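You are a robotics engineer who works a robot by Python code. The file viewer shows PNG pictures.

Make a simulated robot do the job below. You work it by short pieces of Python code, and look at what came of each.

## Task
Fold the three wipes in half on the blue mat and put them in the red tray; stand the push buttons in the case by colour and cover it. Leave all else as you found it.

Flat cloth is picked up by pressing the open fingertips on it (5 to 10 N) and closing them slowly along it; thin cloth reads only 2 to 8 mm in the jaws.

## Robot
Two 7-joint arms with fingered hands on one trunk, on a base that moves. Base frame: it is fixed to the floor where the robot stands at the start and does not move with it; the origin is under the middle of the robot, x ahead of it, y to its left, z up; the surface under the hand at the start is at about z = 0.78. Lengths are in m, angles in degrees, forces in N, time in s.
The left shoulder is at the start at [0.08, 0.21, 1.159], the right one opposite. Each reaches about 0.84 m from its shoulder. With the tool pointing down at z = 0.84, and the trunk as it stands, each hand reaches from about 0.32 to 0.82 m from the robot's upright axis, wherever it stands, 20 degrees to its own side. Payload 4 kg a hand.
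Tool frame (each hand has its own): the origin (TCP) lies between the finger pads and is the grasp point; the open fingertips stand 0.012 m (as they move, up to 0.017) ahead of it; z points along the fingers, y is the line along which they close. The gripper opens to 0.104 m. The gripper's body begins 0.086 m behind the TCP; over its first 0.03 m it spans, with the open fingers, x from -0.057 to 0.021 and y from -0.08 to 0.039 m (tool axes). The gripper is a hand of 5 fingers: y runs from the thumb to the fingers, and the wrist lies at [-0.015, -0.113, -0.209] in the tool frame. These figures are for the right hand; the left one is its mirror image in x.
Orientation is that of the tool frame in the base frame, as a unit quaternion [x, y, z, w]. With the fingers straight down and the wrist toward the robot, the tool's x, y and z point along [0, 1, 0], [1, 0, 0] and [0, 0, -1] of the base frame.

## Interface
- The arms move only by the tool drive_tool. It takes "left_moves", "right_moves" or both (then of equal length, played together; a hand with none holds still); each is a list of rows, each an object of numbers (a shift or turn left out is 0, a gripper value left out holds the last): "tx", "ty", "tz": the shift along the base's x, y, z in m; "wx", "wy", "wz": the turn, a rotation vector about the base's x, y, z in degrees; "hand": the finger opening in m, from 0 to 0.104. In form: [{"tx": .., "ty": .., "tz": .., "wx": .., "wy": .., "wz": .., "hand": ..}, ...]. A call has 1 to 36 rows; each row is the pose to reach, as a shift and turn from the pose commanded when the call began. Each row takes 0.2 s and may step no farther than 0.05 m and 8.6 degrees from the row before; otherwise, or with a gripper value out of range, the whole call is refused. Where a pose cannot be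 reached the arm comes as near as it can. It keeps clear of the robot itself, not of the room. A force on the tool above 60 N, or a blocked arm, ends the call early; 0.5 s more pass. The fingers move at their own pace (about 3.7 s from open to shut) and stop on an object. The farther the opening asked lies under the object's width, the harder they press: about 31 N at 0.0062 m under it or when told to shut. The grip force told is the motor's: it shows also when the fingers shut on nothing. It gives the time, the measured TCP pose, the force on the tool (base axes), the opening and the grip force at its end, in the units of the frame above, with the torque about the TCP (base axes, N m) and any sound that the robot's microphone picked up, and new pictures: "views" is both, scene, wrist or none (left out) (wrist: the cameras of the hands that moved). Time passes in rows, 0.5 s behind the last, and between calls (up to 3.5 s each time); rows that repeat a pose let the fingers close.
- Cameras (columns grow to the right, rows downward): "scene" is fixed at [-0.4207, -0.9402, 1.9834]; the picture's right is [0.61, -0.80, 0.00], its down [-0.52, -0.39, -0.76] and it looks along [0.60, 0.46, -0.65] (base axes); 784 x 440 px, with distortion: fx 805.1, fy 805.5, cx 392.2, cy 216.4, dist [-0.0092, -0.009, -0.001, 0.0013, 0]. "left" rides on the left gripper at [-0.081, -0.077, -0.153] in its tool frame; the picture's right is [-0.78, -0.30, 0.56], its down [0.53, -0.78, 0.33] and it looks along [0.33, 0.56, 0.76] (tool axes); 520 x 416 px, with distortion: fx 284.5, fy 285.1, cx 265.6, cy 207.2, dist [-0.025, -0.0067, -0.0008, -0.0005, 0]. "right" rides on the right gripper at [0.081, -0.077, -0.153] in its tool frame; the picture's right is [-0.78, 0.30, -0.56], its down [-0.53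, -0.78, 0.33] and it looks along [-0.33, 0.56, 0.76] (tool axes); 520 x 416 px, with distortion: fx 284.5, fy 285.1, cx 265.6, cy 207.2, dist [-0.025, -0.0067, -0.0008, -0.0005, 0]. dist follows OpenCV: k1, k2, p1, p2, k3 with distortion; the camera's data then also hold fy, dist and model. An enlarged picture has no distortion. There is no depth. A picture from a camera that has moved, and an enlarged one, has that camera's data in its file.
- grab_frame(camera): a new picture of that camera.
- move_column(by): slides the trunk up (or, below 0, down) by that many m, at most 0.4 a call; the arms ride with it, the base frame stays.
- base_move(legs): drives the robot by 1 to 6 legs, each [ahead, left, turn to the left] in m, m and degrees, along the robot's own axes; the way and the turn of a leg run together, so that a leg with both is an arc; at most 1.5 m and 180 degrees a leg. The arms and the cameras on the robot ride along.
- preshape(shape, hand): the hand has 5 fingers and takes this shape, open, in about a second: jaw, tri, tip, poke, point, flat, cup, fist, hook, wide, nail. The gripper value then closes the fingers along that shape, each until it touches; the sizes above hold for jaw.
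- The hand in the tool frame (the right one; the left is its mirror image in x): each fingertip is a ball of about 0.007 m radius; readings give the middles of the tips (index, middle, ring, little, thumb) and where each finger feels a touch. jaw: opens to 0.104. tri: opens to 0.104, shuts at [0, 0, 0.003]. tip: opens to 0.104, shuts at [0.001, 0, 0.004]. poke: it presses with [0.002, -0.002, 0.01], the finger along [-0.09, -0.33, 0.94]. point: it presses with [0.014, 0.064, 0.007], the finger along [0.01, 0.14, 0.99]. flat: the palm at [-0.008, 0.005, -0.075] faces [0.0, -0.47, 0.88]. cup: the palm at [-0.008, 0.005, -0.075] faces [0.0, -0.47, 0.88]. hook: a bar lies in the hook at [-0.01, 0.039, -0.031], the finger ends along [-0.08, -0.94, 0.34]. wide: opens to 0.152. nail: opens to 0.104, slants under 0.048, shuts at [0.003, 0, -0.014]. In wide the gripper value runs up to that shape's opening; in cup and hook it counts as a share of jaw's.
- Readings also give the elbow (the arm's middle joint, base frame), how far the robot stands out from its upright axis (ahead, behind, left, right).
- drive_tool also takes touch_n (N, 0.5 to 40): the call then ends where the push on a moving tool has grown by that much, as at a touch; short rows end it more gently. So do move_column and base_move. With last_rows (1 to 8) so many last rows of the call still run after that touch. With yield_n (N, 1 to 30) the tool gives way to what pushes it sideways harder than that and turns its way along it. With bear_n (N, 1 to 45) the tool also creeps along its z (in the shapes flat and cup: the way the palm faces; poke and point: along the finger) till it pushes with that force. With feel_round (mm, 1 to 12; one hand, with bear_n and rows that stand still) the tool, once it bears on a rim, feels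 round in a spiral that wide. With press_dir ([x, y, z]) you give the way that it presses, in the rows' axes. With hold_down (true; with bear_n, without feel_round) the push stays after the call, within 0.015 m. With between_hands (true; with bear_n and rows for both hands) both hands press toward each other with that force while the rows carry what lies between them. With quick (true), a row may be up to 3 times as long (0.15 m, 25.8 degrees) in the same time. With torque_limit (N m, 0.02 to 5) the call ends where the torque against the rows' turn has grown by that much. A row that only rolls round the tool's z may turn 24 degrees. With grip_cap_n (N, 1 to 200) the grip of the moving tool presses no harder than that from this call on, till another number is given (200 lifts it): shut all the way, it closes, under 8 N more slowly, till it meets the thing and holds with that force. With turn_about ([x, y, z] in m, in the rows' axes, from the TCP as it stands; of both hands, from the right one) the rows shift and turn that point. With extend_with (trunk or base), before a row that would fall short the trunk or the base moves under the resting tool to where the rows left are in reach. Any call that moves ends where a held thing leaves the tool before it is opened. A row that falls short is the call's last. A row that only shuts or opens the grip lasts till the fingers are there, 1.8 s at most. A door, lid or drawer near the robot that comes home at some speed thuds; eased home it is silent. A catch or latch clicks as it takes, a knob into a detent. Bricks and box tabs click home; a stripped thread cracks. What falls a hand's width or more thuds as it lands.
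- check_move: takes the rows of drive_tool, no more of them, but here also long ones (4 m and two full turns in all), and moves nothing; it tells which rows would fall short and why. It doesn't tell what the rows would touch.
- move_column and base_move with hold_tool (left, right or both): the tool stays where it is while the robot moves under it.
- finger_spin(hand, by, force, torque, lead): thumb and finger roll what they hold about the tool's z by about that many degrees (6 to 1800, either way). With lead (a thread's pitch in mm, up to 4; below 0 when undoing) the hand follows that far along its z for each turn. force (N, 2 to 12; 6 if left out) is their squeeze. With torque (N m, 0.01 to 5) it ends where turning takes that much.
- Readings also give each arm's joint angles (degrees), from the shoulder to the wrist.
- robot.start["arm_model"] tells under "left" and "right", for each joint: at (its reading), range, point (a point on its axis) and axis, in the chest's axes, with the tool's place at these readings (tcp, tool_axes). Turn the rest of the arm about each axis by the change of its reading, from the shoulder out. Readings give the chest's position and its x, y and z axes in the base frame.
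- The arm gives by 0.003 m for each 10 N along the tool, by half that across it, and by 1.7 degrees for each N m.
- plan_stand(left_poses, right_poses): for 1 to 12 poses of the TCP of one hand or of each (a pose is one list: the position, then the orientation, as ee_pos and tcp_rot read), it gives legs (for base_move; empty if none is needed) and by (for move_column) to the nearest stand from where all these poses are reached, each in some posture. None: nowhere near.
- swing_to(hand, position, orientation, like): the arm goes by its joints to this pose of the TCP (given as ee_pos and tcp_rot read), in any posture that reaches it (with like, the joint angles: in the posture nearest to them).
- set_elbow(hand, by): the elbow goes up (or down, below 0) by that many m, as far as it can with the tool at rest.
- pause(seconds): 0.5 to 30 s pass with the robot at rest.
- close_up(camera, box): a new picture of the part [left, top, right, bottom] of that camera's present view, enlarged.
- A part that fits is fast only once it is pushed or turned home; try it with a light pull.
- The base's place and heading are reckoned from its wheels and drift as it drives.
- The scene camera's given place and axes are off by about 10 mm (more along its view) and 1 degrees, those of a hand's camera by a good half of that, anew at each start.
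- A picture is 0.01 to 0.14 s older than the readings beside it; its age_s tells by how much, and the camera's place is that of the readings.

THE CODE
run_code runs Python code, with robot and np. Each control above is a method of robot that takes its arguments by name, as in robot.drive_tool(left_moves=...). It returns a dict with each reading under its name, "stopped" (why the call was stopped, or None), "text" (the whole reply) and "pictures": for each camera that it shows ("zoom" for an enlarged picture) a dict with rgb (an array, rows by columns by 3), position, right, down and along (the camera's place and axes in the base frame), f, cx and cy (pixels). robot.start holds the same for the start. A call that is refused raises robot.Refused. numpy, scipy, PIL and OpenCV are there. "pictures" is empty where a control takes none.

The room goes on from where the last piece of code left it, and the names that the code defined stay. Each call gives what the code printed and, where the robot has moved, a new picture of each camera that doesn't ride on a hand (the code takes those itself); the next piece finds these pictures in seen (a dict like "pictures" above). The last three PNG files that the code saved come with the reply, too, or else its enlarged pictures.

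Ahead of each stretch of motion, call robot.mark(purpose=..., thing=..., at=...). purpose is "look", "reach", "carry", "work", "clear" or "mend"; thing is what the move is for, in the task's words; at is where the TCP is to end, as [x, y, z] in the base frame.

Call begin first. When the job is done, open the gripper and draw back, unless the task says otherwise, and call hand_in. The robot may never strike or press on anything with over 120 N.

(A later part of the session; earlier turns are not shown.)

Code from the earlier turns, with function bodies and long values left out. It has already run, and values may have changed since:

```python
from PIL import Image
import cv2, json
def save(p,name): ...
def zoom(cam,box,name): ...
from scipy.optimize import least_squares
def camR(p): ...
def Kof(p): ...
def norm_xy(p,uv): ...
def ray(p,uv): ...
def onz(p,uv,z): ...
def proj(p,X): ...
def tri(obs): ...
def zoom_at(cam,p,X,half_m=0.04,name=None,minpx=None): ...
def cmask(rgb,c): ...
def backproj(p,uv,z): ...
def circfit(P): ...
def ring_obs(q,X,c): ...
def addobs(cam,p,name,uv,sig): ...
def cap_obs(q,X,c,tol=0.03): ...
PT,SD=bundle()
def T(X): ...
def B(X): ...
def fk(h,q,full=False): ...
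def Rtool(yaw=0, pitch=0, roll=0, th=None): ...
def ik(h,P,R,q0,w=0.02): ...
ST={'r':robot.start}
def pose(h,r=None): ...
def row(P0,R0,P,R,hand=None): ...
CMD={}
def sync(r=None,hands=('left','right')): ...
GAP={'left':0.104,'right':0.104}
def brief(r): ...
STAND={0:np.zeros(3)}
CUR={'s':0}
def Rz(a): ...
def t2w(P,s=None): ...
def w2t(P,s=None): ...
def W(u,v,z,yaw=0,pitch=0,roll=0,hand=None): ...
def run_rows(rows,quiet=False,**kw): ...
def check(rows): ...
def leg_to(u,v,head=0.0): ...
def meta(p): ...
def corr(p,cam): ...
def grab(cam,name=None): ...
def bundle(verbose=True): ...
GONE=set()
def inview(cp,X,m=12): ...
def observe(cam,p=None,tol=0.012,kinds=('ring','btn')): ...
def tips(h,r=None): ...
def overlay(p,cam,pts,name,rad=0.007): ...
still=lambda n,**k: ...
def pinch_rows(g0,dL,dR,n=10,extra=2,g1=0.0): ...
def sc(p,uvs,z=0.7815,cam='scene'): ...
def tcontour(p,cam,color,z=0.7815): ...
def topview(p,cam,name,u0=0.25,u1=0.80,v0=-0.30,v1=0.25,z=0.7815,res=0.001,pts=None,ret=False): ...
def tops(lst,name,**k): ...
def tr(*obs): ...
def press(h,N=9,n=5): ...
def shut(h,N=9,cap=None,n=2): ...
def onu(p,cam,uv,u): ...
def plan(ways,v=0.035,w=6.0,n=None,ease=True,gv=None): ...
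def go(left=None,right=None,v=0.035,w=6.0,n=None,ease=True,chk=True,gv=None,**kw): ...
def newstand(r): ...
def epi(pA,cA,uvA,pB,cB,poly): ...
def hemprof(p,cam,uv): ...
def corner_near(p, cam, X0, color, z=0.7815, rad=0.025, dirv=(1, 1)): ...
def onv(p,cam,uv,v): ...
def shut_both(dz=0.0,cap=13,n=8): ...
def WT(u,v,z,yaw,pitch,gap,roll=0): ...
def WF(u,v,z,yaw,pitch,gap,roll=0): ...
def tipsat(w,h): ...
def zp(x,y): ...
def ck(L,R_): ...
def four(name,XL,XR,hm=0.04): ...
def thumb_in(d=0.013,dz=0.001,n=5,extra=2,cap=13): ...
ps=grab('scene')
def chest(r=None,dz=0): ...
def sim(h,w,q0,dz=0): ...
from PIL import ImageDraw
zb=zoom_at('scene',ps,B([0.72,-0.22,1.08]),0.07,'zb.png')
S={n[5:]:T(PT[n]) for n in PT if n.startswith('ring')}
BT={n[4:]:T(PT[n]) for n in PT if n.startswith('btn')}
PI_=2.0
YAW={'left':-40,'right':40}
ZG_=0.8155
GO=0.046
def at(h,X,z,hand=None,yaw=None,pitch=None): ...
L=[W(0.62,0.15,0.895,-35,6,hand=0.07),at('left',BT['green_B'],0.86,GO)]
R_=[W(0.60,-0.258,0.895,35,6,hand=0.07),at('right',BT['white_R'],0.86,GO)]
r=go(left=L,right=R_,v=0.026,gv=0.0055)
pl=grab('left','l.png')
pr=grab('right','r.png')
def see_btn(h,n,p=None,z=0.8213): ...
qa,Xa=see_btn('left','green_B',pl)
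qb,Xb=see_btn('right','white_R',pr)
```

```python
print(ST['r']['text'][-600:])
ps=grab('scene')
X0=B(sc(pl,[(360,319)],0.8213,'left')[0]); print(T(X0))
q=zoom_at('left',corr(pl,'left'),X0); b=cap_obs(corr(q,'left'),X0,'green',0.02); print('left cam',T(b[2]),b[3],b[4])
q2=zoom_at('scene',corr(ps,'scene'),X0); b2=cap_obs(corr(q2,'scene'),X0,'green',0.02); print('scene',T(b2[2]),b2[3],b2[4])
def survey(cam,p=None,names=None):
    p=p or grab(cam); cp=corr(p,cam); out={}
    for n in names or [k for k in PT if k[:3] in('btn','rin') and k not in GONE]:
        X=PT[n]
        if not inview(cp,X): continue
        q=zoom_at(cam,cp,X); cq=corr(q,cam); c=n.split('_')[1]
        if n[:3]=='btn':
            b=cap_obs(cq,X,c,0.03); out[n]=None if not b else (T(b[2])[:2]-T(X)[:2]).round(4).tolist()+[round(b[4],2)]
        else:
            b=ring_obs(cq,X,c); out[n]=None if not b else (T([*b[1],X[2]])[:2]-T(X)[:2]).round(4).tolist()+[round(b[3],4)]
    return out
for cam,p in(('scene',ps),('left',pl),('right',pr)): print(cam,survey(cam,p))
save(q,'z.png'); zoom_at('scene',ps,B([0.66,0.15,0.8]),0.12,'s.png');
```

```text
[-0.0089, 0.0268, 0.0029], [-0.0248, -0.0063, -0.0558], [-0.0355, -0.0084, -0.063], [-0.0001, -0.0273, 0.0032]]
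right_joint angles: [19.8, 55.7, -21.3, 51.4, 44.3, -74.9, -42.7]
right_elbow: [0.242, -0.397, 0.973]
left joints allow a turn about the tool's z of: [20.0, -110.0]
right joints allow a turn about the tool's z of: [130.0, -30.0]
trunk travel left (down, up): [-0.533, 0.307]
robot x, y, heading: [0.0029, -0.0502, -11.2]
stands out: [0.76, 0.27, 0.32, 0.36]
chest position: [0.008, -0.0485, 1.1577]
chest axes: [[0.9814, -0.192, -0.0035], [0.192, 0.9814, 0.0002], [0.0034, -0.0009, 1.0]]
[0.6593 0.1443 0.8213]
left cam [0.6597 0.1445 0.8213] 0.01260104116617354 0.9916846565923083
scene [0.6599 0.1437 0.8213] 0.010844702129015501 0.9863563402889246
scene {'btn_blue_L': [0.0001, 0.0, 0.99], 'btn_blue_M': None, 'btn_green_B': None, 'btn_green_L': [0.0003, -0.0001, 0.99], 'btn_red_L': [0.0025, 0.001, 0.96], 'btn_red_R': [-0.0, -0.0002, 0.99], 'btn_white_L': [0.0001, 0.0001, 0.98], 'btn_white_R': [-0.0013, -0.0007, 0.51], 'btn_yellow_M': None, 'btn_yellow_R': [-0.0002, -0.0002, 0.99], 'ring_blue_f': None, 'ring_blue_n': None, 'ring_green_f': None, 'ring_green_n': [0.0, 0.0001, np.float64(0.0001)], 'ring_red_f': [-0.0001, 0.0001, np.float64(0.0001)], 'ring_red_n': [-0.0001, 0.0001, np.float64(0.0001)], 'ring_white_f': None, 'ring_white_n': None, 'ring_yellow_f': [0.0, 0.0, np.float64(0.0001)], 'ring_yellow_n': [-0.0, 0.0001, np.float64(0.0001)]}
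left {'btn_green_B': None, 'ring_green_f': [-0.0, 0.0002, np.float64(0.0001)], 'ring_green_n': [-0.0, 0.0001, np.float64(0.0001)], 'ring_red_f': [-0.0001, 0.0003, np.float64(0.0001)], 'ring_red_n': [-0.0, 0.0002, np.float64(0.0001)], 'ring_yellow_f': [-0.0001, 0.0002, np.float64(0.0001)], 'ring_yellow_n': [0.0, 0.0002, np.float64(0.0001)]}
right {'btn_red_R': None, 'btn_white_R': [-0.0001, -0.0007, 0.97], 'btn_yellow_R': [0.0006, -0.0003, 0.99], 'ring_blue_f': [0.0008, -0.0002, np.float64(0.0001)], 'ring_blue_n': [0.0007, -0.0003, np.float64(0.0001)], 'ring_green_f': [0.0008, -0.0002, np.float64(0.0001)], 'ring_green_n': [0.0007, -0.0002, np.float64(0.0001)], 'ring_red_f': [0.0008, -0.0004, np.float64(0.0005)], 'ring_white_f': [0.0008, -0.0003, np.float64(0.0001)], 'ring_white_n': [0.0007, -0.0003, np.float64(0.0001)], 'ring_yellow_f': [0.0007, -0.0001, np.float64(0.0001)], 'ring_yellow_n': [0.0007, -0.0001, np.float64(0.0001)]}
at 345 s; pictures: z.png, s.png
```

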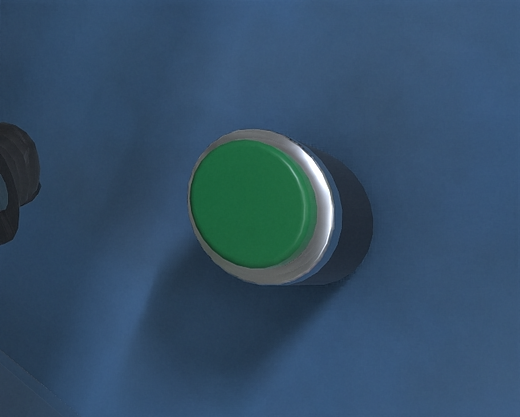

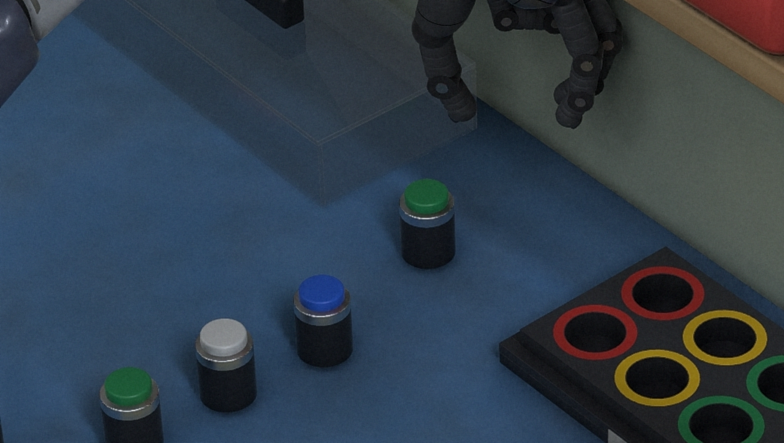

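```python
GONE.add('btn_green_B'); BT['green_B']=np.array([0.6598,0.1442,0.8213])
def see_btn(h,n,p=None,z=0.8213):
    p=p or grab(h); X=B([*BT[n][:2],z]); q=zoom_at(h,corr(p,h),X); b=cap_obs(corr(q,h),X,n.split('_')[0],0.03)
    print(h,n,'seen',None if not b else (T(b[2]).round(4),round(b[3],4),round(b[4],3)),'map',T(X).round(4))
    return q,(T(b[2]) if b else None)
def pair(name,*qs): Image.fromarray(np.hstack([cv2.resize(x['rgb'],(int(416*x['rgb'].shape[1]/x['rgb'].shape[0]),416)) for x in qs])).save(name)
XR=BT['white_R']+[0.0005,-0.0003,0]
robot.mark(purpose='reach',thing='green and white push buttons',at=list(map(float,B([*BT['green_B'][:2],ZG_]))))
L=[W(0.672,0.143,0.856,-40,2),at('left',BT['green_B'],0.840),at('left',BT['green_B'],ZG_)]
R_=[at('right',XR,0.85),at('right',XR,0.836),at('right',XR,ZG_)]
r=go(left=L,right=R_,v=[0.018,0.012,0.009])
pl=grab('left'); pr=grab('right')
qa,Xa=see_btn('left','green_B',pl); qb,Xb=see_btn('right','white_R',pr); pair('z.png',qa,qb)
for h in('left','right'): print(h,np.array([T(x) for x in tips(h)])[[0,1,4]].round(4))
```

```text
t=348.0 stopped=None
 left T[0.6602 0.1442 0.8151] F[ 2.4 -0.4 -0.2] gap 0.0457 grip 0.1 q[  3  46   9  58  24 -78 -51]
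 right T[ 0.6906 -0.2583  0.8162] F[-1.2 -0.9 -1.7] gap 0.0464 grip 0.1 q[ 19  53 -21  47  44 -70 -47]
left green_B seen (array([0.6595, 0.1443, 0.8213]), np.float64(0.0116), 0.991) map [0.6598 0.1442 0.8213]
right white_R seen (array([ 0.6893, -0.2576,  0.8213]), np.float64(0.0123), 0.97) map [ 0.6894 -0.2571  0.8213]
left [[0.6774 0.1181 0.8117]
 [0.6887 0.1323 0.8121]
 [0.6366 0.1643 0.8109]]
right [[ 0.7078 -0.2331  0.8134]
 [ 0.7194 -0.2466  0.8144]
 [ 0.6668 -0.2784  0.8109]]
at 348 s; pictures: scene, z.png
```

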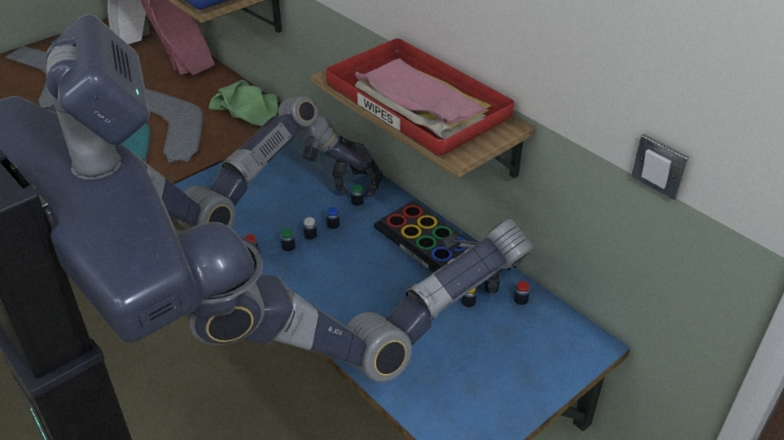

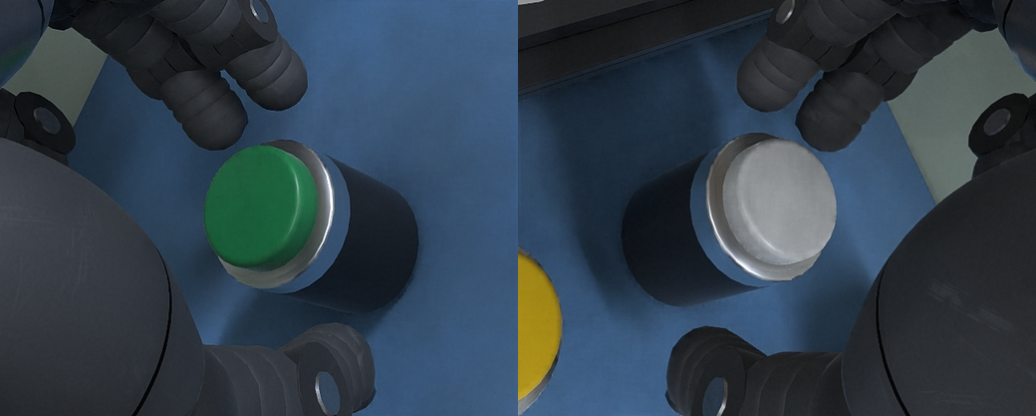

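```python
def wig(n,hand): return [dict(tx=0.0002*(1 if i%2 else -1)*(i<n-1),hand=hand) for i in range(n)]
r=run_rows({'left':wig(6,0.0),'right':wig(6,0.0)},grip_cap_n=10)
print(r['left_fingertips'],r['right_fingertips'])
robot.mark(purpose='carry',thing='green and white push buttons',at=list(map(float,B([*S['white_f'][:2],0.82]))))
ZH=0.8475
r=go(left=[at('left',BT['green_B'],ZH)],right=[at('right',XR,ZH)],v=0.012)
pl=grab('left'); pr=grab('right')
def btn_lines(Xb,ax):   # outline of a button: bottom middle Xb (world), axis ax
    e1=np.cross(ax,[0,1,0]); e1/=np.linalg.norm(e1); e2=np.cross(ax,e1); t=np.linspace(0,2*np.pi,73)[:,None]
    return [Xb+ax*hh+rr*(np.cos(t)*e1+np.sin(t)*e2) for hh,rr in((0,0.0145),(0.028,0.015),(0.0355,0.015),(0.0435,0.011))]
def show_btn(h,Xb,ax,p):
    q=zoom_at(h,corr(p,h),Xb+ax*0.022,0.032); cq=corr(q,h); im=Image.fromarray(q['rgb']); d=ImageDraw.Draw(im)
    for C in btn_lines(Xb,ax): d.line([tuple(x) for x in proj(cq,C)],fill='magenta')
    return q,{'rgb':np.array(im)}
Z=np.array([0,0,1.0])
qa,ia=show_btn('left',t2w(pose('left')[0])-Z*0.0355,Z,pl); qb,ib=show_btn('right',t2w(pose('right')[0])-Z*0.0355,Z,pr); pair('z.png',ia,ib); pair('z2.png',qa,qb)
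```

```text
t=350.9 stopped=None
 left T[0.6602 0.1443 0.8151] F[ 2.3 -0.1 -0.2] gap 0.0223 grip 9.6 q[  3  45   9  58  24 -78 -51]
 right T[ 0.69   -0.2583  0.8156] F[-0.9 -0.5 -1.5] gap 0.0245 grip 9.1 q[ 19  53 -21  47  44 -70 -47]
[[-0.0093, 0.0185, 0.0042], [0.009, 0.0181, 0.0028], [0.0246, -0.0038, -0.0661], [0.0367, -0.0062, -0.0714], [-0.0001, -0.0194, 0.0035]] [[0.0083, 0.0193, 0.0034], [-0.0084, 0.0178, 0.0042], [-0.0248, -0.0044, -0.0651], [-0.037, -0.0051, -0.0703], [-0.0002, -0.021, 0.003]]
t=352.3 stopped=None
 left T[0.6599 0.1439 0.8467] F[ 0.5  1.  -0.8] gap 0.0220 grip 9.9 q[  3  48   8  61  23 -82 -49]
 right T[ 0.69   -0.2584  0.8476] F[-0.7 -1.  -3.6] gap 0.0245 grip 9.0 q[ 20  55 -21  50  44 -74 -44]
at 352 s; pictures: scene, z.png, z2.png
```

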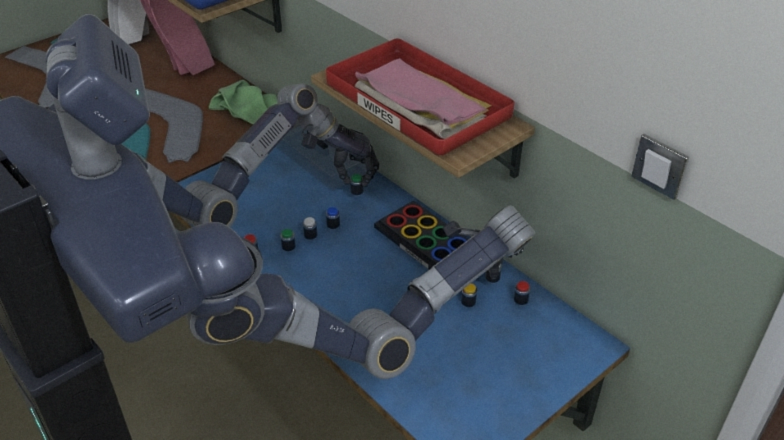

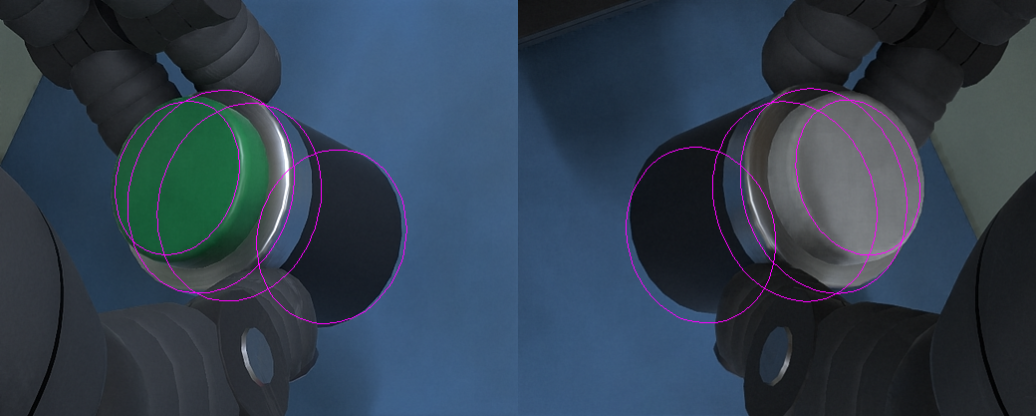

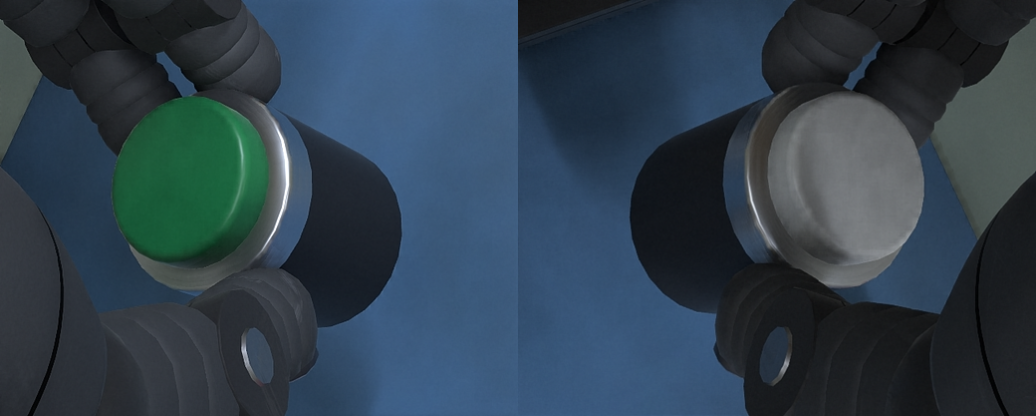

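```python
OFF={}
def fit_btn(h,p=None,name=None):
    p=p or grab(h); P,R=pose(h); Pw=t2w(P); top=Pw-Z*0.0075
    q=zoom_at(h,corr(p,h),Pw-Z*0.0135,0.032); cq=corr(q,h); a=cv2.GaussianBlur(q['rgb'],(3,3),0).astype(float)
    t=np.linspace(0,2*np.pi,91)[:-1,None]; ring=np.cos(t)*[1,0,0]+np.sin(t)*[0,1,0]
    def outline(d):
        Cb=proj(cq,Pw-Z*0.0355+[d[0],d[1],0]+0.0143*ring); Ct=proj(cq,top+0.0143*ring); cb=Cb.mean(0); dirn=cb-Ct.mean(0); dirn/=np.linalg.norm(dirn)
        n=Cb-cb; n/=np.linalg.norm(n,axis=1)[:,None]; k=n@dirn>0.15; return Cb[k],n[k]
    from scipy.ndimage import map_coordinates as mc
    def score(d):
        C,n=outline(d); o=C+n*2.5; i=C-n*2.5; b=a[...,2]
        return np.clip(mc(b,[o[:,1],o[:,0]],order=1)-mc(b,[i[:,1],i[:,0]],order=1),-10,30).mean()
    g=np.arange(-0.005,0.00501,0.0005); best=max(((score((x,y)),x,y) for x in g for y in g))
    g=np.arange(-0.0005,0.00051,0.0001); best=max(((score((best[1]+x,best[2]+y)),best[1]+x,best[2]+y) for x in g for y in g))
    d=np.array([best[1],best[2],0]); Rw=Rz(STAND[CUR['s']][2])@R; OFF[h]=Rw.T@(d-Z*0.0355)
    im=Image.fromarray(q['rgb']); dr=ImageDraw.Draw(im)
    for x in outline(d)[0]: dr.point(tuple(x),fill='yellow')
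    print(h,'bottom offset (table) mm',(T(d)*1000).round(1),'score',round(best[0],1)); return {'rgb':np.array(im)}
ia=fit_btn('left',pl); ib=fit_btn('right',pr); pair('z.png',ia,ib)
def over(h,X,z,hand=None,k=0.8):   # TCP pose that puts the button's lower body over X
    P,R,g=at(h,X,z,hand); o=R@OFF[h]; return (P-k*np.array([o[0],o[1],0]),R,g)
r=go(left=[over('left',[0.70,0.10],ZH)],right=[over('right',S['white_f'],ZH)],v=0.02)
def see_ring(h,n,p=None):
    p=p or grab(h); X=PT['ring_'+n]; q=zoom_at(h,corr(p,h),X,0.04); cq=corr(q,h); c=n.split('_')[0]
    m=cmask(q['rgb'],c); cs,_=cv2.findContours(m,cv2.RETR_LIST,cv2.CHAIN_APPROX_NONE); pts=np.vstack([k[:,0,:] for k in cs if len(k)>40]).astype(float)
    Pp=backproj(cq,pts,X[2])[:,:2]; c0=X[:2].copy()
    for tol in(0.003,0.0015,0.0007):
        rr=np.linalg.norm(Pp-c0,axis=1); k1=abs(rr-0.022)<tol; k2=abs(rr-0.0166)<tol*0.8
        s=least_squares(lambda c:np.r_[np.linalg.norm(Pp[k1]-c[:2],axis=1)-c[2],np.linalg.norm(Pp[k2]-c[:2],axis=1)-c[3],0.3*(c[2]-0.022),0.3*(c[3]-0.0166)]*1000,[*c0,0.022,0.0166],loss='soft_l1',f_scale=0.2,x_scale=0.001); c0=s.x[:2]
    Xs=T([*c0,X[2]]); print(h,n,'ring seen-map mm',((Xs-T(X))*1000).round(1),'r',s.x[2:].round(4),k1.sum(),k2.sum()); return q,Xs
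pr=grab('right','r.png'); qr,Xs=see_ring('right','white_f',pr); save(qr,'z2.png'); print(survey('right',pr))
```

```text
left bottom offset (table) mm [0.3 0.5 0. ] score 28.9
right bottom offset (table) mm [0.9 1.8 0. ] score 29.7
t=354.0 stopped=None
 left T[0.7    0.0995 0.8468] F[ 1.6 -0.7  0.4] gap 0.0220 grip 10.2 q[ -1  55   7  48  22 -75 -46]
 right T[ 0.7159 -0.1796  0.8474] F[-1.1 -1.5 -3.9] gap 0.0245 grip 9.7 q[ 10  59 -22  43  42 -67 -38]
right white_f ring seen-map mm [ 0.7 -0.3  0. ] r [0.0218 0.0165] 356 286
{'ring_blue_f': [0.0008, -0.0003, np.float64(0.0001)], 'ring_blue_n': [0.0007, -0.0003, np.float64(0.0001)], 'ring_green_f': [0.0009, -0.0002, np.float64(0.0001)], 'ring_green_n': [0.0007, -0.0002, np.float64(0.0001)], 'ring_red_f': [0.0008, 0.0001, np.float64(0.0001)], 'ring_red_n': [0.0007, 0.0, np.float64(0.0001)], 'ring_white_f': None, 'ring_white_n': [0.0007, -0.0003, np.float64(0.0001)], 'ring_yellow_f': [0.0008, -0.0, np.float64(0.0001)], 'ring_yellow_n': [0.0007, -0.0001, np.float64(0.0001)]}
at 354 s; pictures: scene, z.png, r.png, z2.png
```

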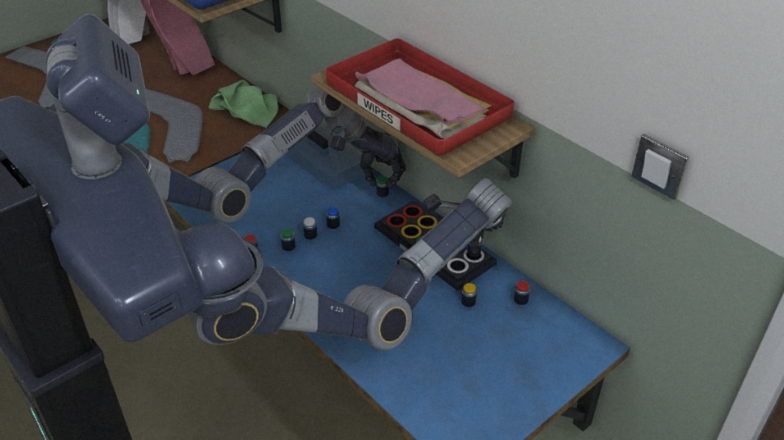

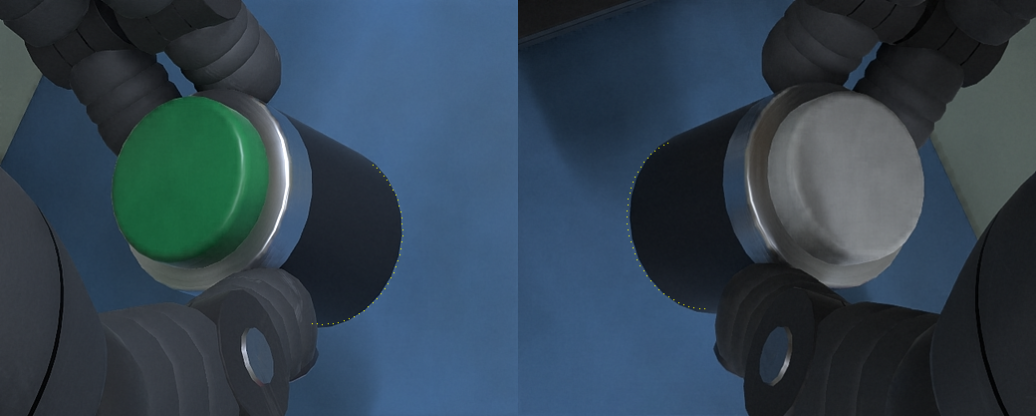

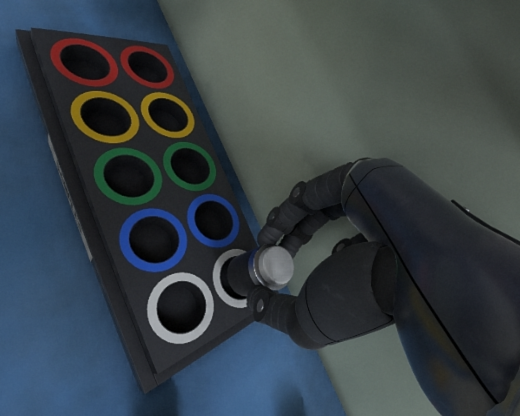

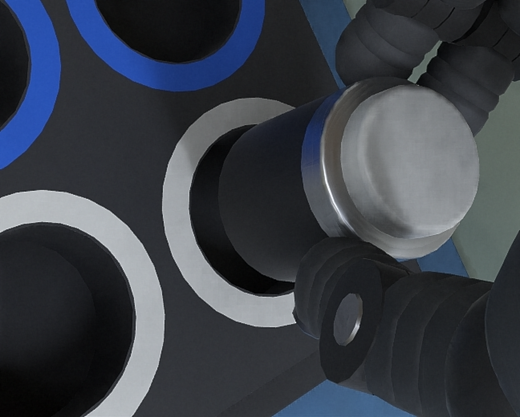

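```python
def aim(h,Xs,k=0.8):   # shift (robot frame) that brings the held button over the socket as seen
    P,R=pose(h); o=R@OFF[h]; d=w2t(B(Xs))-(P+k*o); d[2]=0; return d
def down(h,d,z,hand=None):
    P,R=CMD[h]; return [(np.array([P[0]+d[0],P[1]+d[1],P[2]-0.004]),R,None),(np.array([P[0]+d[0],P[1]+d[1],z]),R,hand)]
d=aim('right',Xs); print(d.round(4))
r=go(right=down('right',d,0.817),v=0.005,touch_n=5)
pr=grab('right'); zoom_at('right',corr(pr,'right'),B([*S['white_f'][:2],0.812]),0.04,'z.png'); print(r['text'][:200], np.array([T(x) for x in tips('right')])[[0,1,4]].round(4))
```

```text
[0.     0.0001 0.    ]
t=356.2 stopped=stopped in row 8 (right hand): the force on the tool changed by as much as was asked; the commanded pose now lies on the row's line, as far along as the tool got
 left T[0.7    0.0998 0.8468] F[ 1.7 -0.6  0. ] gap 0.0234 grip 9.4 q[ -1  55   7  48  22 -75 -46]
 right T[ 0.7158 -0.1803  0.8239] F[-1.5 -0.4 -0.5] gap 0.0234 grip 10.0 q[  9  57 -21  41  42 -64 -40]
t: 356.2
left_ee_pos: [0.705, -0.0411, 0.8468]
left_tcp_rot: [0.944, 0.33, 0.006, 0.017]
left_force: [1.7, -0.6, 0.0]
left_torque: [0.08, 0.47, -0.05]
left_finger_gap: 0.0234
left_grasp_force: 9.4
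lef [[ 0.725  -0.1617  0.8209]
 [ 0.7354 -0.1776  0.8208]
 [ 0.7002 -0.1926  0.8194]]
at 356 s; pictures: scene, z.png
```

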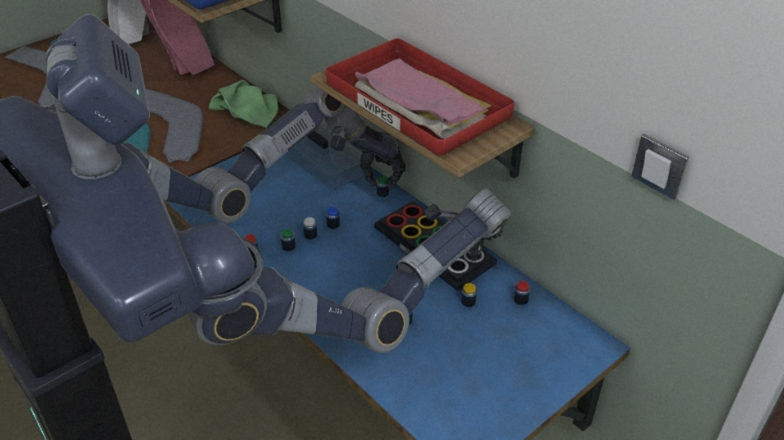

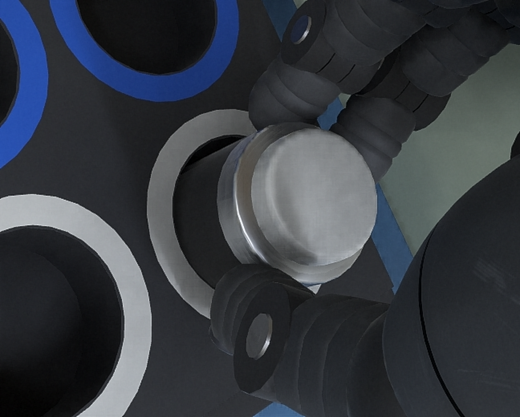

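```python
ZH=0.853; ZS=0.8243; GR=0.034; ZO=0.858
def hold(h,dz=0,hand=None): P,R=CMD[h]; return (P+[0,0,dz],R,hand)
def rows_of(h,ways,n=None,**k): return plan({h:ways},n=n,**k)[h]
def merge(rows,**kw):
    n=max(len(x) for x in rows.values()); rows={h:x+[dict(x[-1])]*(n-len(x)) for h,x in rows.items()}
    if not check(rows): raise RuntimeError('out of reach')
    return run_rows(rows,**kw)
def release_rows(h,ways,**k):
    GAP[h]=GR; return [dict(tz=0.0,hand=GR),dict(tz=0.0002,hand=GR),dict(tz=0.001,hand=GR)]+rows_of(h,ways,**k)
GONE.add('btn_white_R')
robot.mark(purpose='carry',thing='green push button',at=list(map(float,B([*S['green_f'][:2],ZS]))))
Rr=release_rows('right',[hold('right',0.026),W(0.68,-0.186,0.859,40,2),at('right',BT['blue_M'],ZO,GO)],v=[0.011,0.018,0.028])
Lr=rows_of('left',[over('left',[0.714,0.03],ZH),over('left',S['green_f'],ZH)],v=0.02)
r=merge({'left':[dict(tx=0.0)]*(len(Rr)-len(Lr))+Lr,'right':Rr})
pl=grab('left'); pr=grab('right')
qa,Xs=see_ring('left','green_f',pl); qb,Xb=see_btn('right','blue_M',pr); pair('z.png',qa,qb)
```

```text
t=361.4 stopped=None
 left T[ 0.7148 -0.0812  0.8521] F[1.4 1.3 0.4] gap 0.0223 grip 9.8 q[-17  64   2  31  15 -60 -28]
 right T[ 0.4944 -0.2045  0.8585] F[-0.9 -1.2 -2.6] gap 0.0461 grip 0.1 q[ 26  22 -23 106  33 -93 -30]
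left green_f ring seen-map mm [0.2 0.3 0. ] r [0.0219 0.0165] 393 283
right blue_M seen (array([ 0.4959, -0.2051,  0.8213]), np.float64(0.0117), 0.99) map [ 0.4954 -0.2045  0.8213]
at 361 s; pictures: scene, z.png
```

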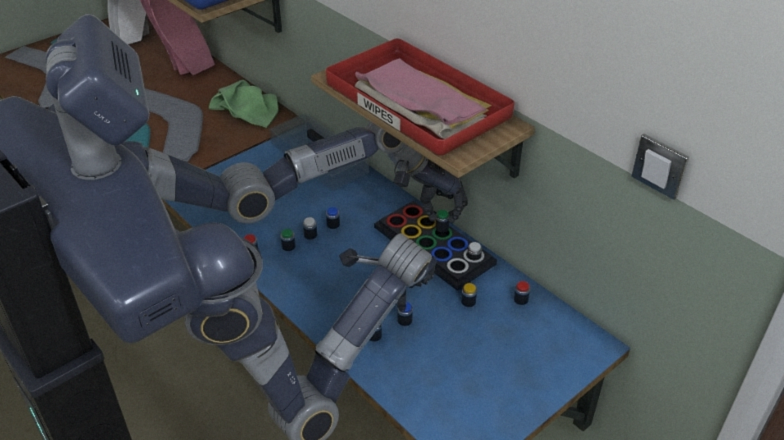

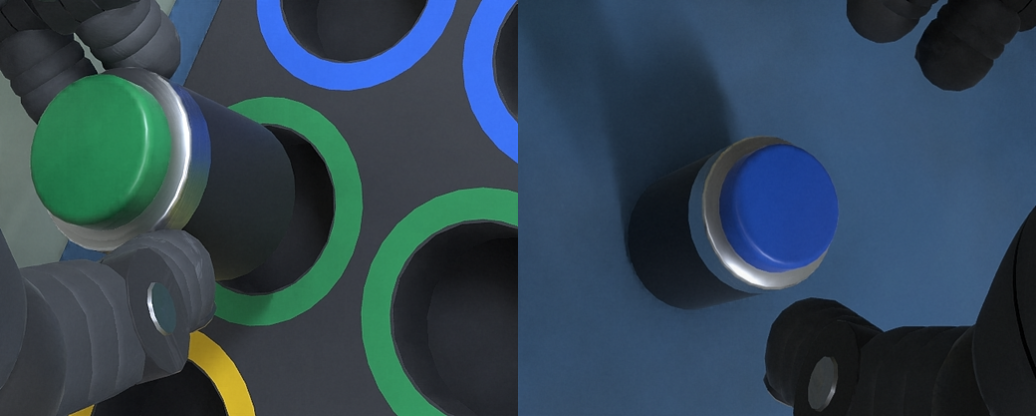

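```python
def lower(hs=None,Xs=None,hg=None,Xb=None):
    ways={}
    if hs: d=aim(hs,Xs); ways[hs]=down(hs,d,ZS); print('seat shift',(d*1000).round(1))
    if hg: d=w2t(B(Xb))-pose(hg)[0]; ways[hg]=down(hg,d,ZG_); print('grasp shift',(d[:2]*1000).round(1))
    return go(**ways,v=0.006,touch_n=7)
r=lower('left',Xs,'right',Xb)
pl=grab('left'); pr=grab('right')
qa=zoom_at('left',corr(pl,'left'),B([*S['green_f'][:2],0.815]),0.04); qb,_=see_btn('right','blue_M',pr); pair('z.png',qa,qb)
```

```text
seat shift [ 0.6 -0.7  0. ]
grasp shift [ 1.3 -0.8]
t=364.3 stopped=None
 left T[ 0.7157 -0.0817  0.8237] F[ 3.  -1.4 -0.5] gap 0.0223 grip 9.7 q[-17  64   3  27  16 -56 -30]
 right T[ 0.4962 -0.205   0.8157] F[-0.6 -0.7 -2.9] gap 0.0461 grip 0.0 q[ 27  17 -23 102  32 -86 -35]
right blue_M seen (array([ 0.4957, -0.205 ,  0.8213]), np.float64(0.0114), 0.987) map [ 0.4954 -0.2045  0.8213]
at 364 s; pictures: scene, z.png
```

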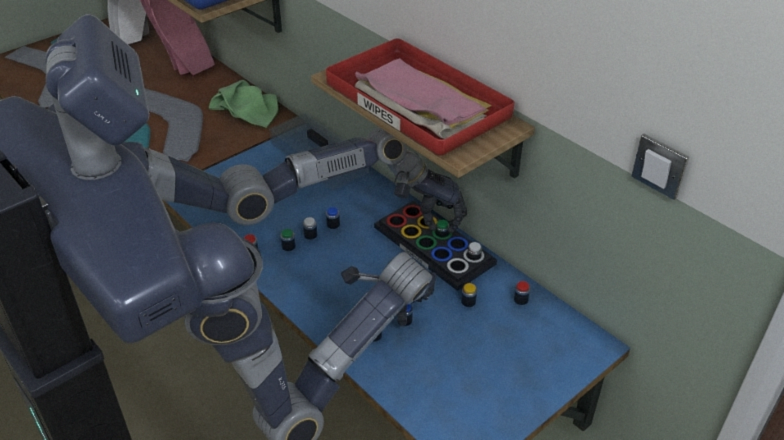

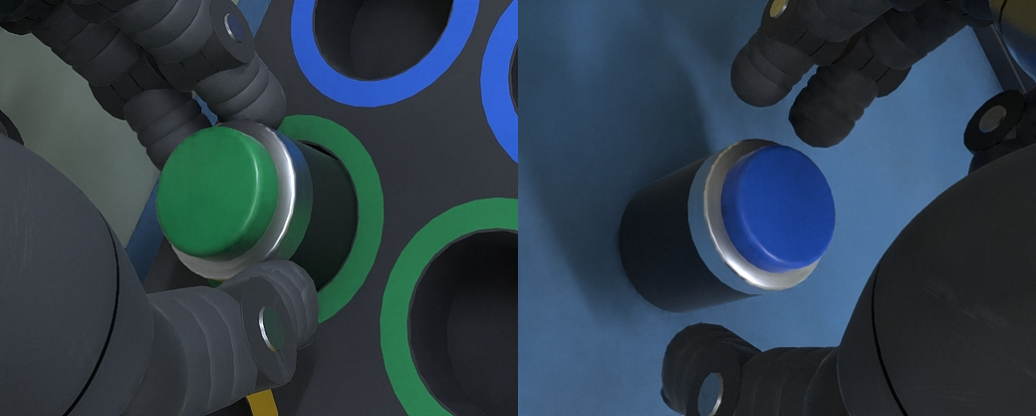

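```python
GONE.add('btn_blue_M')
def lift_rows(z0,z1,n=4): return [dict(tz=float((z1-z0)*f),hand=0.0) for f in np.interp(np.arange(1,n+1)/n,[0,0.25,0.5,0.75,1],[0,0.15,0.48,0.83,1])]
robot.mark(purpose='reach',thing='blue push button',at=list(map(float,B([*BT['blue_M'][:2],ZG_]))))
Lr=release_rows('left',[hold('left',0.029)],n=4)
r=merge({'left':[dict(tx=0.0)]*2+Lr,'right':wig(5,0.0)+lift_rows(ZG_,ZH)},grip_cap_n=10)
ib=fit_btn('right')
robot.mark(purpose='carry',thing='blue push button',at=list(map(float,B([*S['blue_f'][:2],ZS]))))
Lr=rows_of('left',[W(0.64,-0.02,0.858,-40,2),W(0.50,0.09,0.868,-35,2),at('left',BT['red_L'],ZO,GO,yaw=-30)],v=0.032)
Rr=rows_of('right',[over('right',[0.60,-0.145],ZH),over('right',[0.665,-0.131],ZH),over('right',S['blue_f'],ZH)],v=0.024)
r=merge({'left':Lr,'right':[dict(tx=0.0)]*(len(Lr)-len(Rr))+Rr})
pl=grab('left'); pr=grab('right')
qa,Xs=see_ring('right','blue_f',pr); qb,Xb=see_btn('left','red_L',pl); pair('z.png',ib,qa,qb)
```

```text
t=368.6 stopped=None
 left T[ 0.7156 -0.0813  0.8529] F[ 1.2 -0.3 -1.2] gap 0.0331 grip 0.0 q[-17  65   2  31  15 -60 -28]
 right T[ 0.4966 -0.2045  0.8534] F[ 0.2 -1.2 -4.6] gap 0.0220 grip 9.3 q[ 26  22 -23 105  33 -92 -31]
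right bottom offset (table) mm [ 0.4 -0.8  0. ] score 28.0
t=372.8 stopped=None
 left T[0.3774 0.1632 0.8573] F[ 1.9  0.6 -0.7] gap 0.0432 grip 0.0 q[   5    0   16  130   30 -100  -38]
 right T[ 0.7146 -0.1279  0.853 ] F[-0.7  0.  -2.4] gap 0.0227 grip 10.2 q[  4  60 -22  43  39 -66 -31]
right blue_f ring seen-map mm [ 0.9 -0.1  0. ] r [0.0219 0.0166] 374 254
left red_L seen (array([0.3773, 0.1622, 0.8213]), np.float64(0.0118), 0.993) map [0.3777 0.1624 0.8213]
at 373 s; pictures: scene, z.png
```

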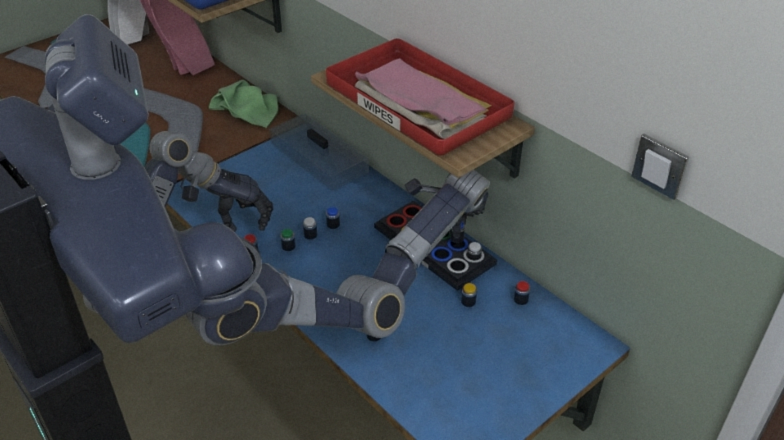

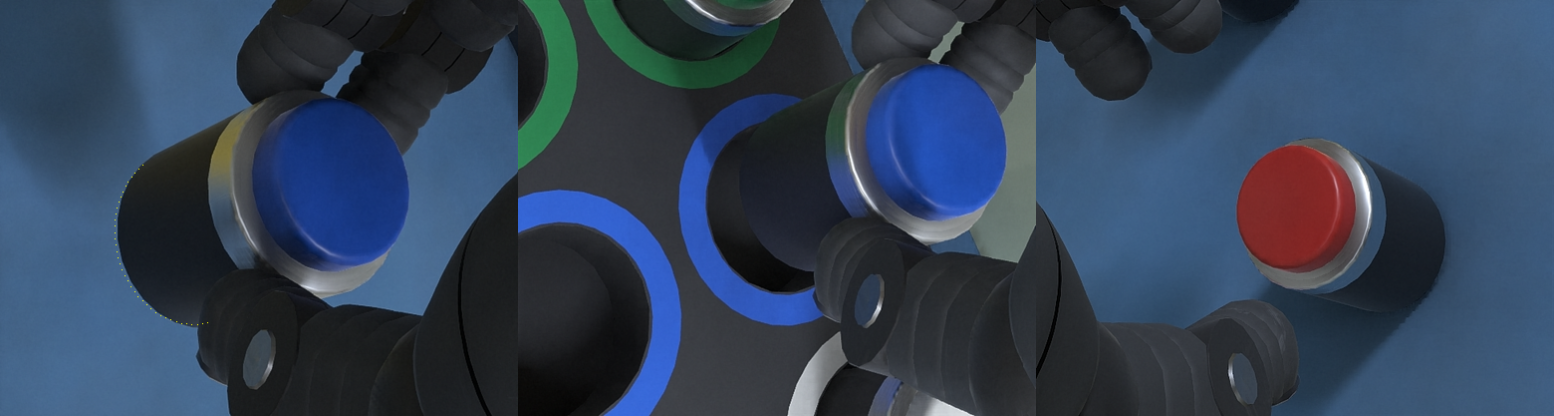

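```python
def mk(purpose,n,X,z): robot.mark(purpose=purpose,thing=n.split('_')[0]+' push button',at=list(map(float,B([X[0],X[1],z]))))
def swap(hs,sn,Xs,hg,bn,Xb,zl=None):
    if hs: mk('carry',sn,Xs,ZS)
    else: mk('reach',bn,Xb,ZG_)
    r=lower(hs,Xs,hg,Xb)
    if r['stopped'] and ((hs and pose(hs)[0][2]>0.826) or (hg and pose(hg)[0][2]>0.818)): raise RuntimeError('stopped early')
    rows={}
    if hg:
        q,X2=see_btn(hg,bn)
        if X2 is None or np.linalg.norm((X2-T(t2w(pose(hg)[0])))[:2])>0.0035: save(q,'z.png'); raise RuntimeError('button not between the fingers')
        mk('reach',bn,Xb,ZG_); GONE.add('btn_'+bn); rows[hg]=wig(5,0.0)+lift_rows(ZG_,zl or ZH,4 if not zl else 5)
    else: mk('clear',sn,Xs,ZH)
    if hs: rows[hs]=[dict(tx=0.0)]*(2 if hg else 0)+release_rows(hs,[hold(hs,0.029)],n=4)
    r=merge(rows,grip_cap_n=10)
    if r['stopped']: raise RuntimeError(r['stopped'])
    if hg:
        if not 0.018<r[hg+'_finger_gap']<0.03: raise RuntimeError('grip')
        return fit_btn(hg)
def travel(hs,sn,via_s,hg,bn,via_g,yaw_s=None,yaw_g=None):
    mk('carry',sn,S[sn],ZS); rows={}
    def ov(X,z,yaw=None):
        P,R,g=at(hs,X,z,None,yaw); o=R@OFF[hs]; return (P-0.8*np.array([o[0],o[1],0]),R,g)
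    rows[hs]=rows_of(hs,[ov(x,x[2],yaw_s) for x in via_s]+[ov(S[sn],ZH,yaw_s)],v=0.026)
    if hg: rows[hg]=rows_of(hg,via_g+([at(hg,BT[bn],ZO,GO,yaw=yaw_g)] if bn else []),v=0.032)
    if hg and len(rows[hg])>len(rows[hs]): rows[hs]=[dict(tx=0.0)]*(len(rows[hg])-len(rows[hs]))+rows[hs]
    r=merge(rows)
    if r['stopped']: raise RuntimeError(r['stopped'])
    qa,Xs=see_ring(hs,sn); qb,Xb=see_btn(hg,bn) if bn else (qa,None); return Xs,Xb,qa,qb
ib=swap('right','blue_f',Xs,'left','red_L',Xb,zl=0.872)
Xs,Xb,qa,qb=travel('left','red_f',[(0.50,0.07,0.87),(0.60,0.022,0.857),(0.665,0.014,ZH)],'right','yellow_R',[])
pair('z.png',ib,qa,qb)
```

```text
seat shift [ 1.4 -1.5  0. ]
grasp shift [-0.3 -0.9]
t=375.4 stopped=None
 left T[0.3773 0.1621 0.8146] F[1.6 0.2 0.7] gap 0.0436 grip 0.1 q[  4  -8  15 125  31 -89 -42]
 right T[ 0.7168 -0.1289  0.8243] F[-1.7 -0.2 -0.5] gap 0.0223 grip 10.4 q[  4  58 -22  39  39 -62 -34]
left red_L seen (array([0.3769, 0.162 , 0.8213]), np.float64(0.0115), 0.99) map [0.3777 0.1624 0.8213]
t=379.4 stopped=None
 left T[0.3776 0.162  0.8717] F[ 0.5  0.  -0.5] gap 0.0220 grip 10.3 q[   5    2   16  131   30 -104  -36]
 right T[ 0.7164 -0.1291  0.8531] F[-1.  -1.  -1.6] gap 0.0331 grip 0.0 q[  4  60 -22  42  39 -66 -32]
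left bottom offset (table) mm [1.1 0.2 0. ] score 28.3
t=383.3 stopped=None
 left T[0.7149 0.0147 0.8519] F[ 0.6  0.5 -1.2] gap 0.0220 grip 10.1 q[ -8  59   4  41  19 -68 -38]
 right T[ 0.6263 -0.2508  0.8579] F[ 0.4 -0.7 -2. ] gap 0.0454 grip 0.0 q[ 24  44 -22  72  41 -82 -38]
left red_f ring seen-map mm [0.4 0.4 0. ] r [0.0219 0.0166] 394 297
right yellow_R seen (array([ 0.6272, -0.2524,  0.8213]), np.float64(0.0117), 0.988) map [ 0.6267 -0.2519  0.8213]
at 383 s; pictures: scene, z.png
```

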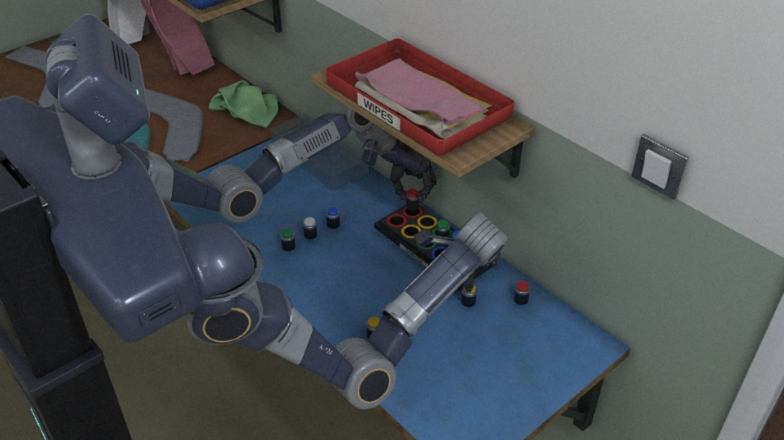

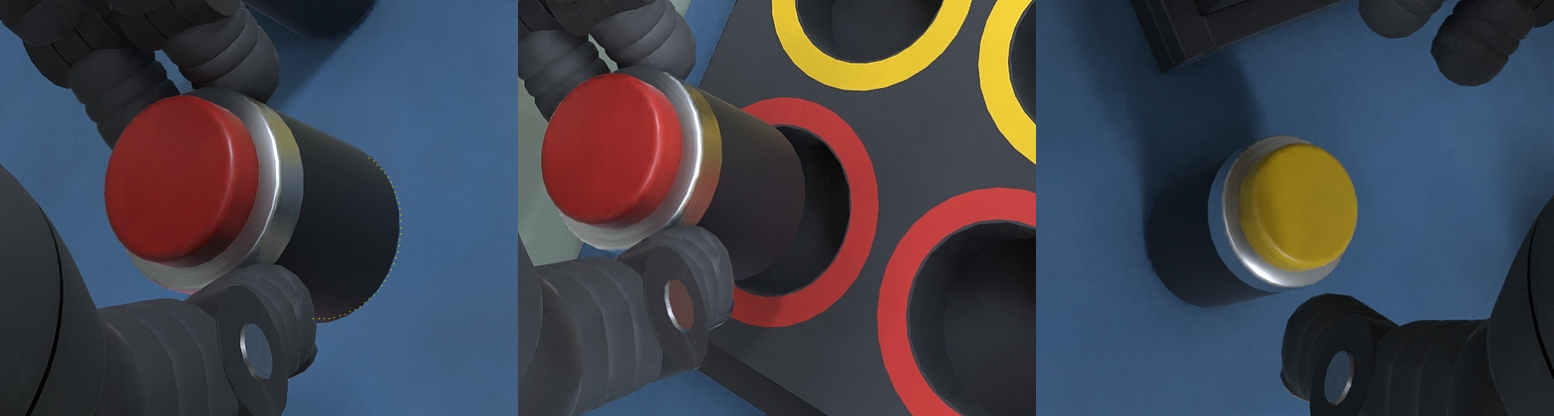

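```python
ib=swap('left','red_f',Xs,'right','yellow_R',Xb)
Xs,Xb,qa,qb=travel('right','yellow_f',[(0.64,-0.125,ZH),(0.668,-0.045,ZH)],'left','blue_L',[])
pair('z.png',ib,qa,qb)
```

```text
seat shift [-0.2 -0.   0. ]
grasp shift [ 0.6 -1.7]
t=386.6 stopped=None
 left T[0.7139 0.0148 0.8236] F[1.2 0.  0.1] gap 0.0216 grip 10.2 q[ -8  57   5  39  20 -64 -40]
 right T[ 0.6273 -0.2527  0.8154] F[ 0.7 -2.3 -3.3] gap 0.0454 grip 0.1 q[ 24  41 -22  68  40 -77 -42]
right yellow_R seen (array([ 0.6271, -0.2521,  0.8213]), np.float64(0.0114), 0.989) map [ 0.6267 -0.2519  0.8213]
t=390.5 stopped=None
 left T[0.7137 0.0144 0.8529] F[ 1.5 -0.3  0. ] gap 0.0320 grip 0.1 q[ -8  59   4  42  19 -68 -38]
 right T[ 0.6277 -0.2528  0.8529] F[-1.3  0.  -5.4] gap 0.0216 grip 10.1 q[ 24  44 -21  71  41 -82 -38]
right bottom offset (table) mm [ 0.6 -0.9  0. ] score 27.7
t=394.3 stopped=None
 left T[0.5668 0.1185 0.8571] F[ 1.6 -0.1 -1.2] gap 0.0439 grip 0.0 q[  1  32   8  88  24 -92 -41]
 right T[ 0.7148 -0.0327  0.8529] F[-0.8 -0.7 -3. ] gap 0.0227 grip 10.0 q[ -6  63 -25  36  36 -60 -22]
right yellow_f ring seen-map mm [ 1.  -0.2  0. ] r [0.0221 0.0167] 407 299
left blue_L seen (array([0.5671, 0.1175, 0.8213]), np.float64(0.0118), 0.992) map [0.5671 0.1173 0.8213]
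at 394 s; pictures: scene, z.png
```

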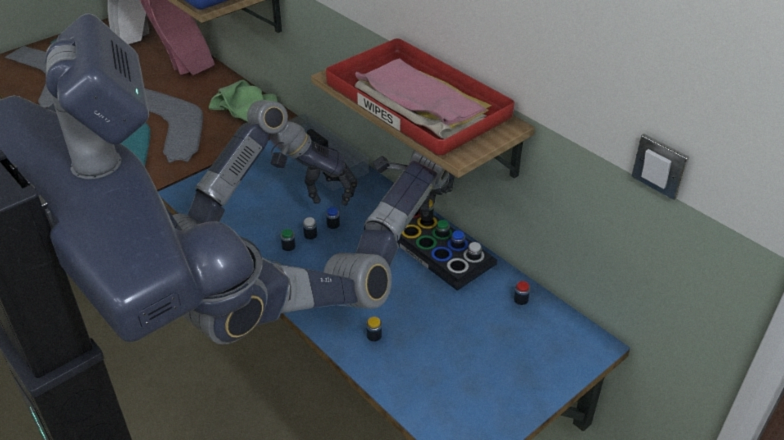

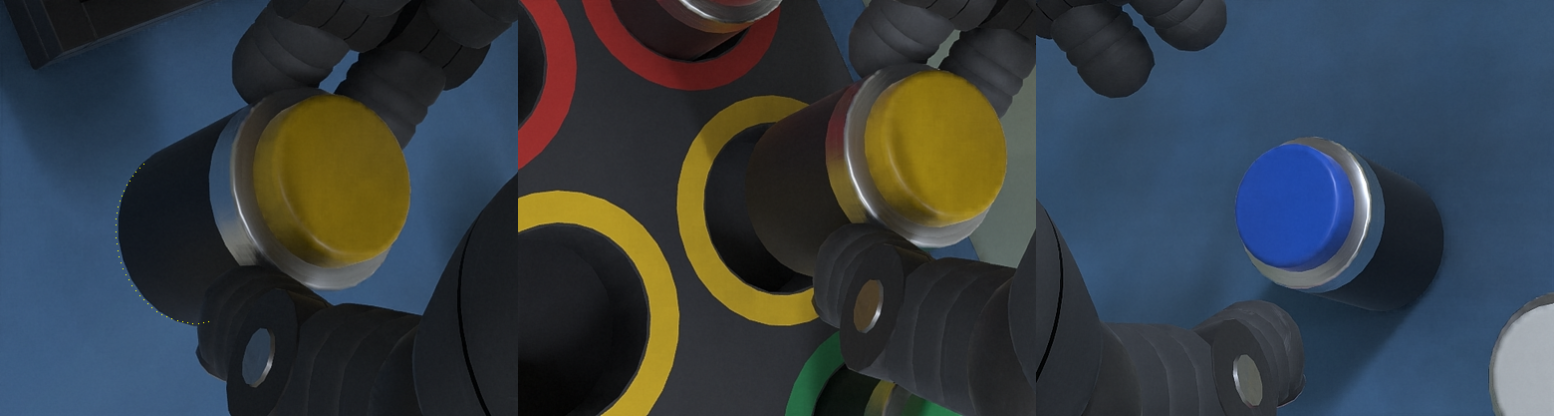

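```python
ib=swap('right','yellow_f',Xs,'left','blue_L',Xb)
Xs,Xb,qa,qb=travel('left','blue_n',[(0.615,0.0,ZH),(0.645,-0.09,ZH)],'right','red_R',[W(0.70,-0.17,0.856,40,2)],yaw_s=-45)
pair('z.png',ib,qa,qb)
```

```text
seat shift [ 0.9 -0.8  0. ]
grasp shift [ 0. -1.]
t=396.9 stopped=None
 left T[0.5671 0.1176 0.815 ] F[1.4 1.4 0.5] gap 0.0439 grip 0.1 q[  0  28   8  85  25 -86 -44]
 right T[ 0.7157 -0.0336  0.8236] F[-1.3 -0.6 -0.8] gap 0.0227 grip 10.1 q[ -7  62 -24  32  36 -56 -25]
left blue_L seen (array([0.5672, 0.1175, 0.8213]), np.float64(0.0115), 0.986) map [0.5671 0.1173 0.8213]
t=400.9 stopped=None
 left T[0.5666 0.1172 0.8525] F[ 1.2 -0.5  0.4] gap 0.0216 grip 7.4 q[  1  32   7  88  24 -92 -41]
 right T[ 0.7163 -0.0331  0.8529] F[-0.3  0.1 -5.1] gap 0.0328 grip 0.0 q[ -6  64 -24  35  36 -60 -23]
left bottom offset (table) mm [0.1 1.2 0. ] score 27.3
t=404.7 stopped=None
 left T[ 0.6671 -0.1293  0.852 ] F[0.6 0.7 1.2] gap 0.0194 grip 10.0 q[-22  58   0  44  16 -65 -26]
 right T[ 0.711  -0.3175  0.8578] F[-3.1 -1.7 -3.3] gap 0.0436 grip 0.1 q[ 22  63 -18  36  47 -73 -53]
left blue_n ring seen-map mm [0.3 0.1 0. ] r [0.0219 0.0166] 405 283
right red_R seen (array([ 0.712 , -0.3187,  0.8213]), np.float64(0.0118), 0.992) map [ 0.7113 -0.3184  0.8213]
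at 405 s; pictures: scene, z.png
```

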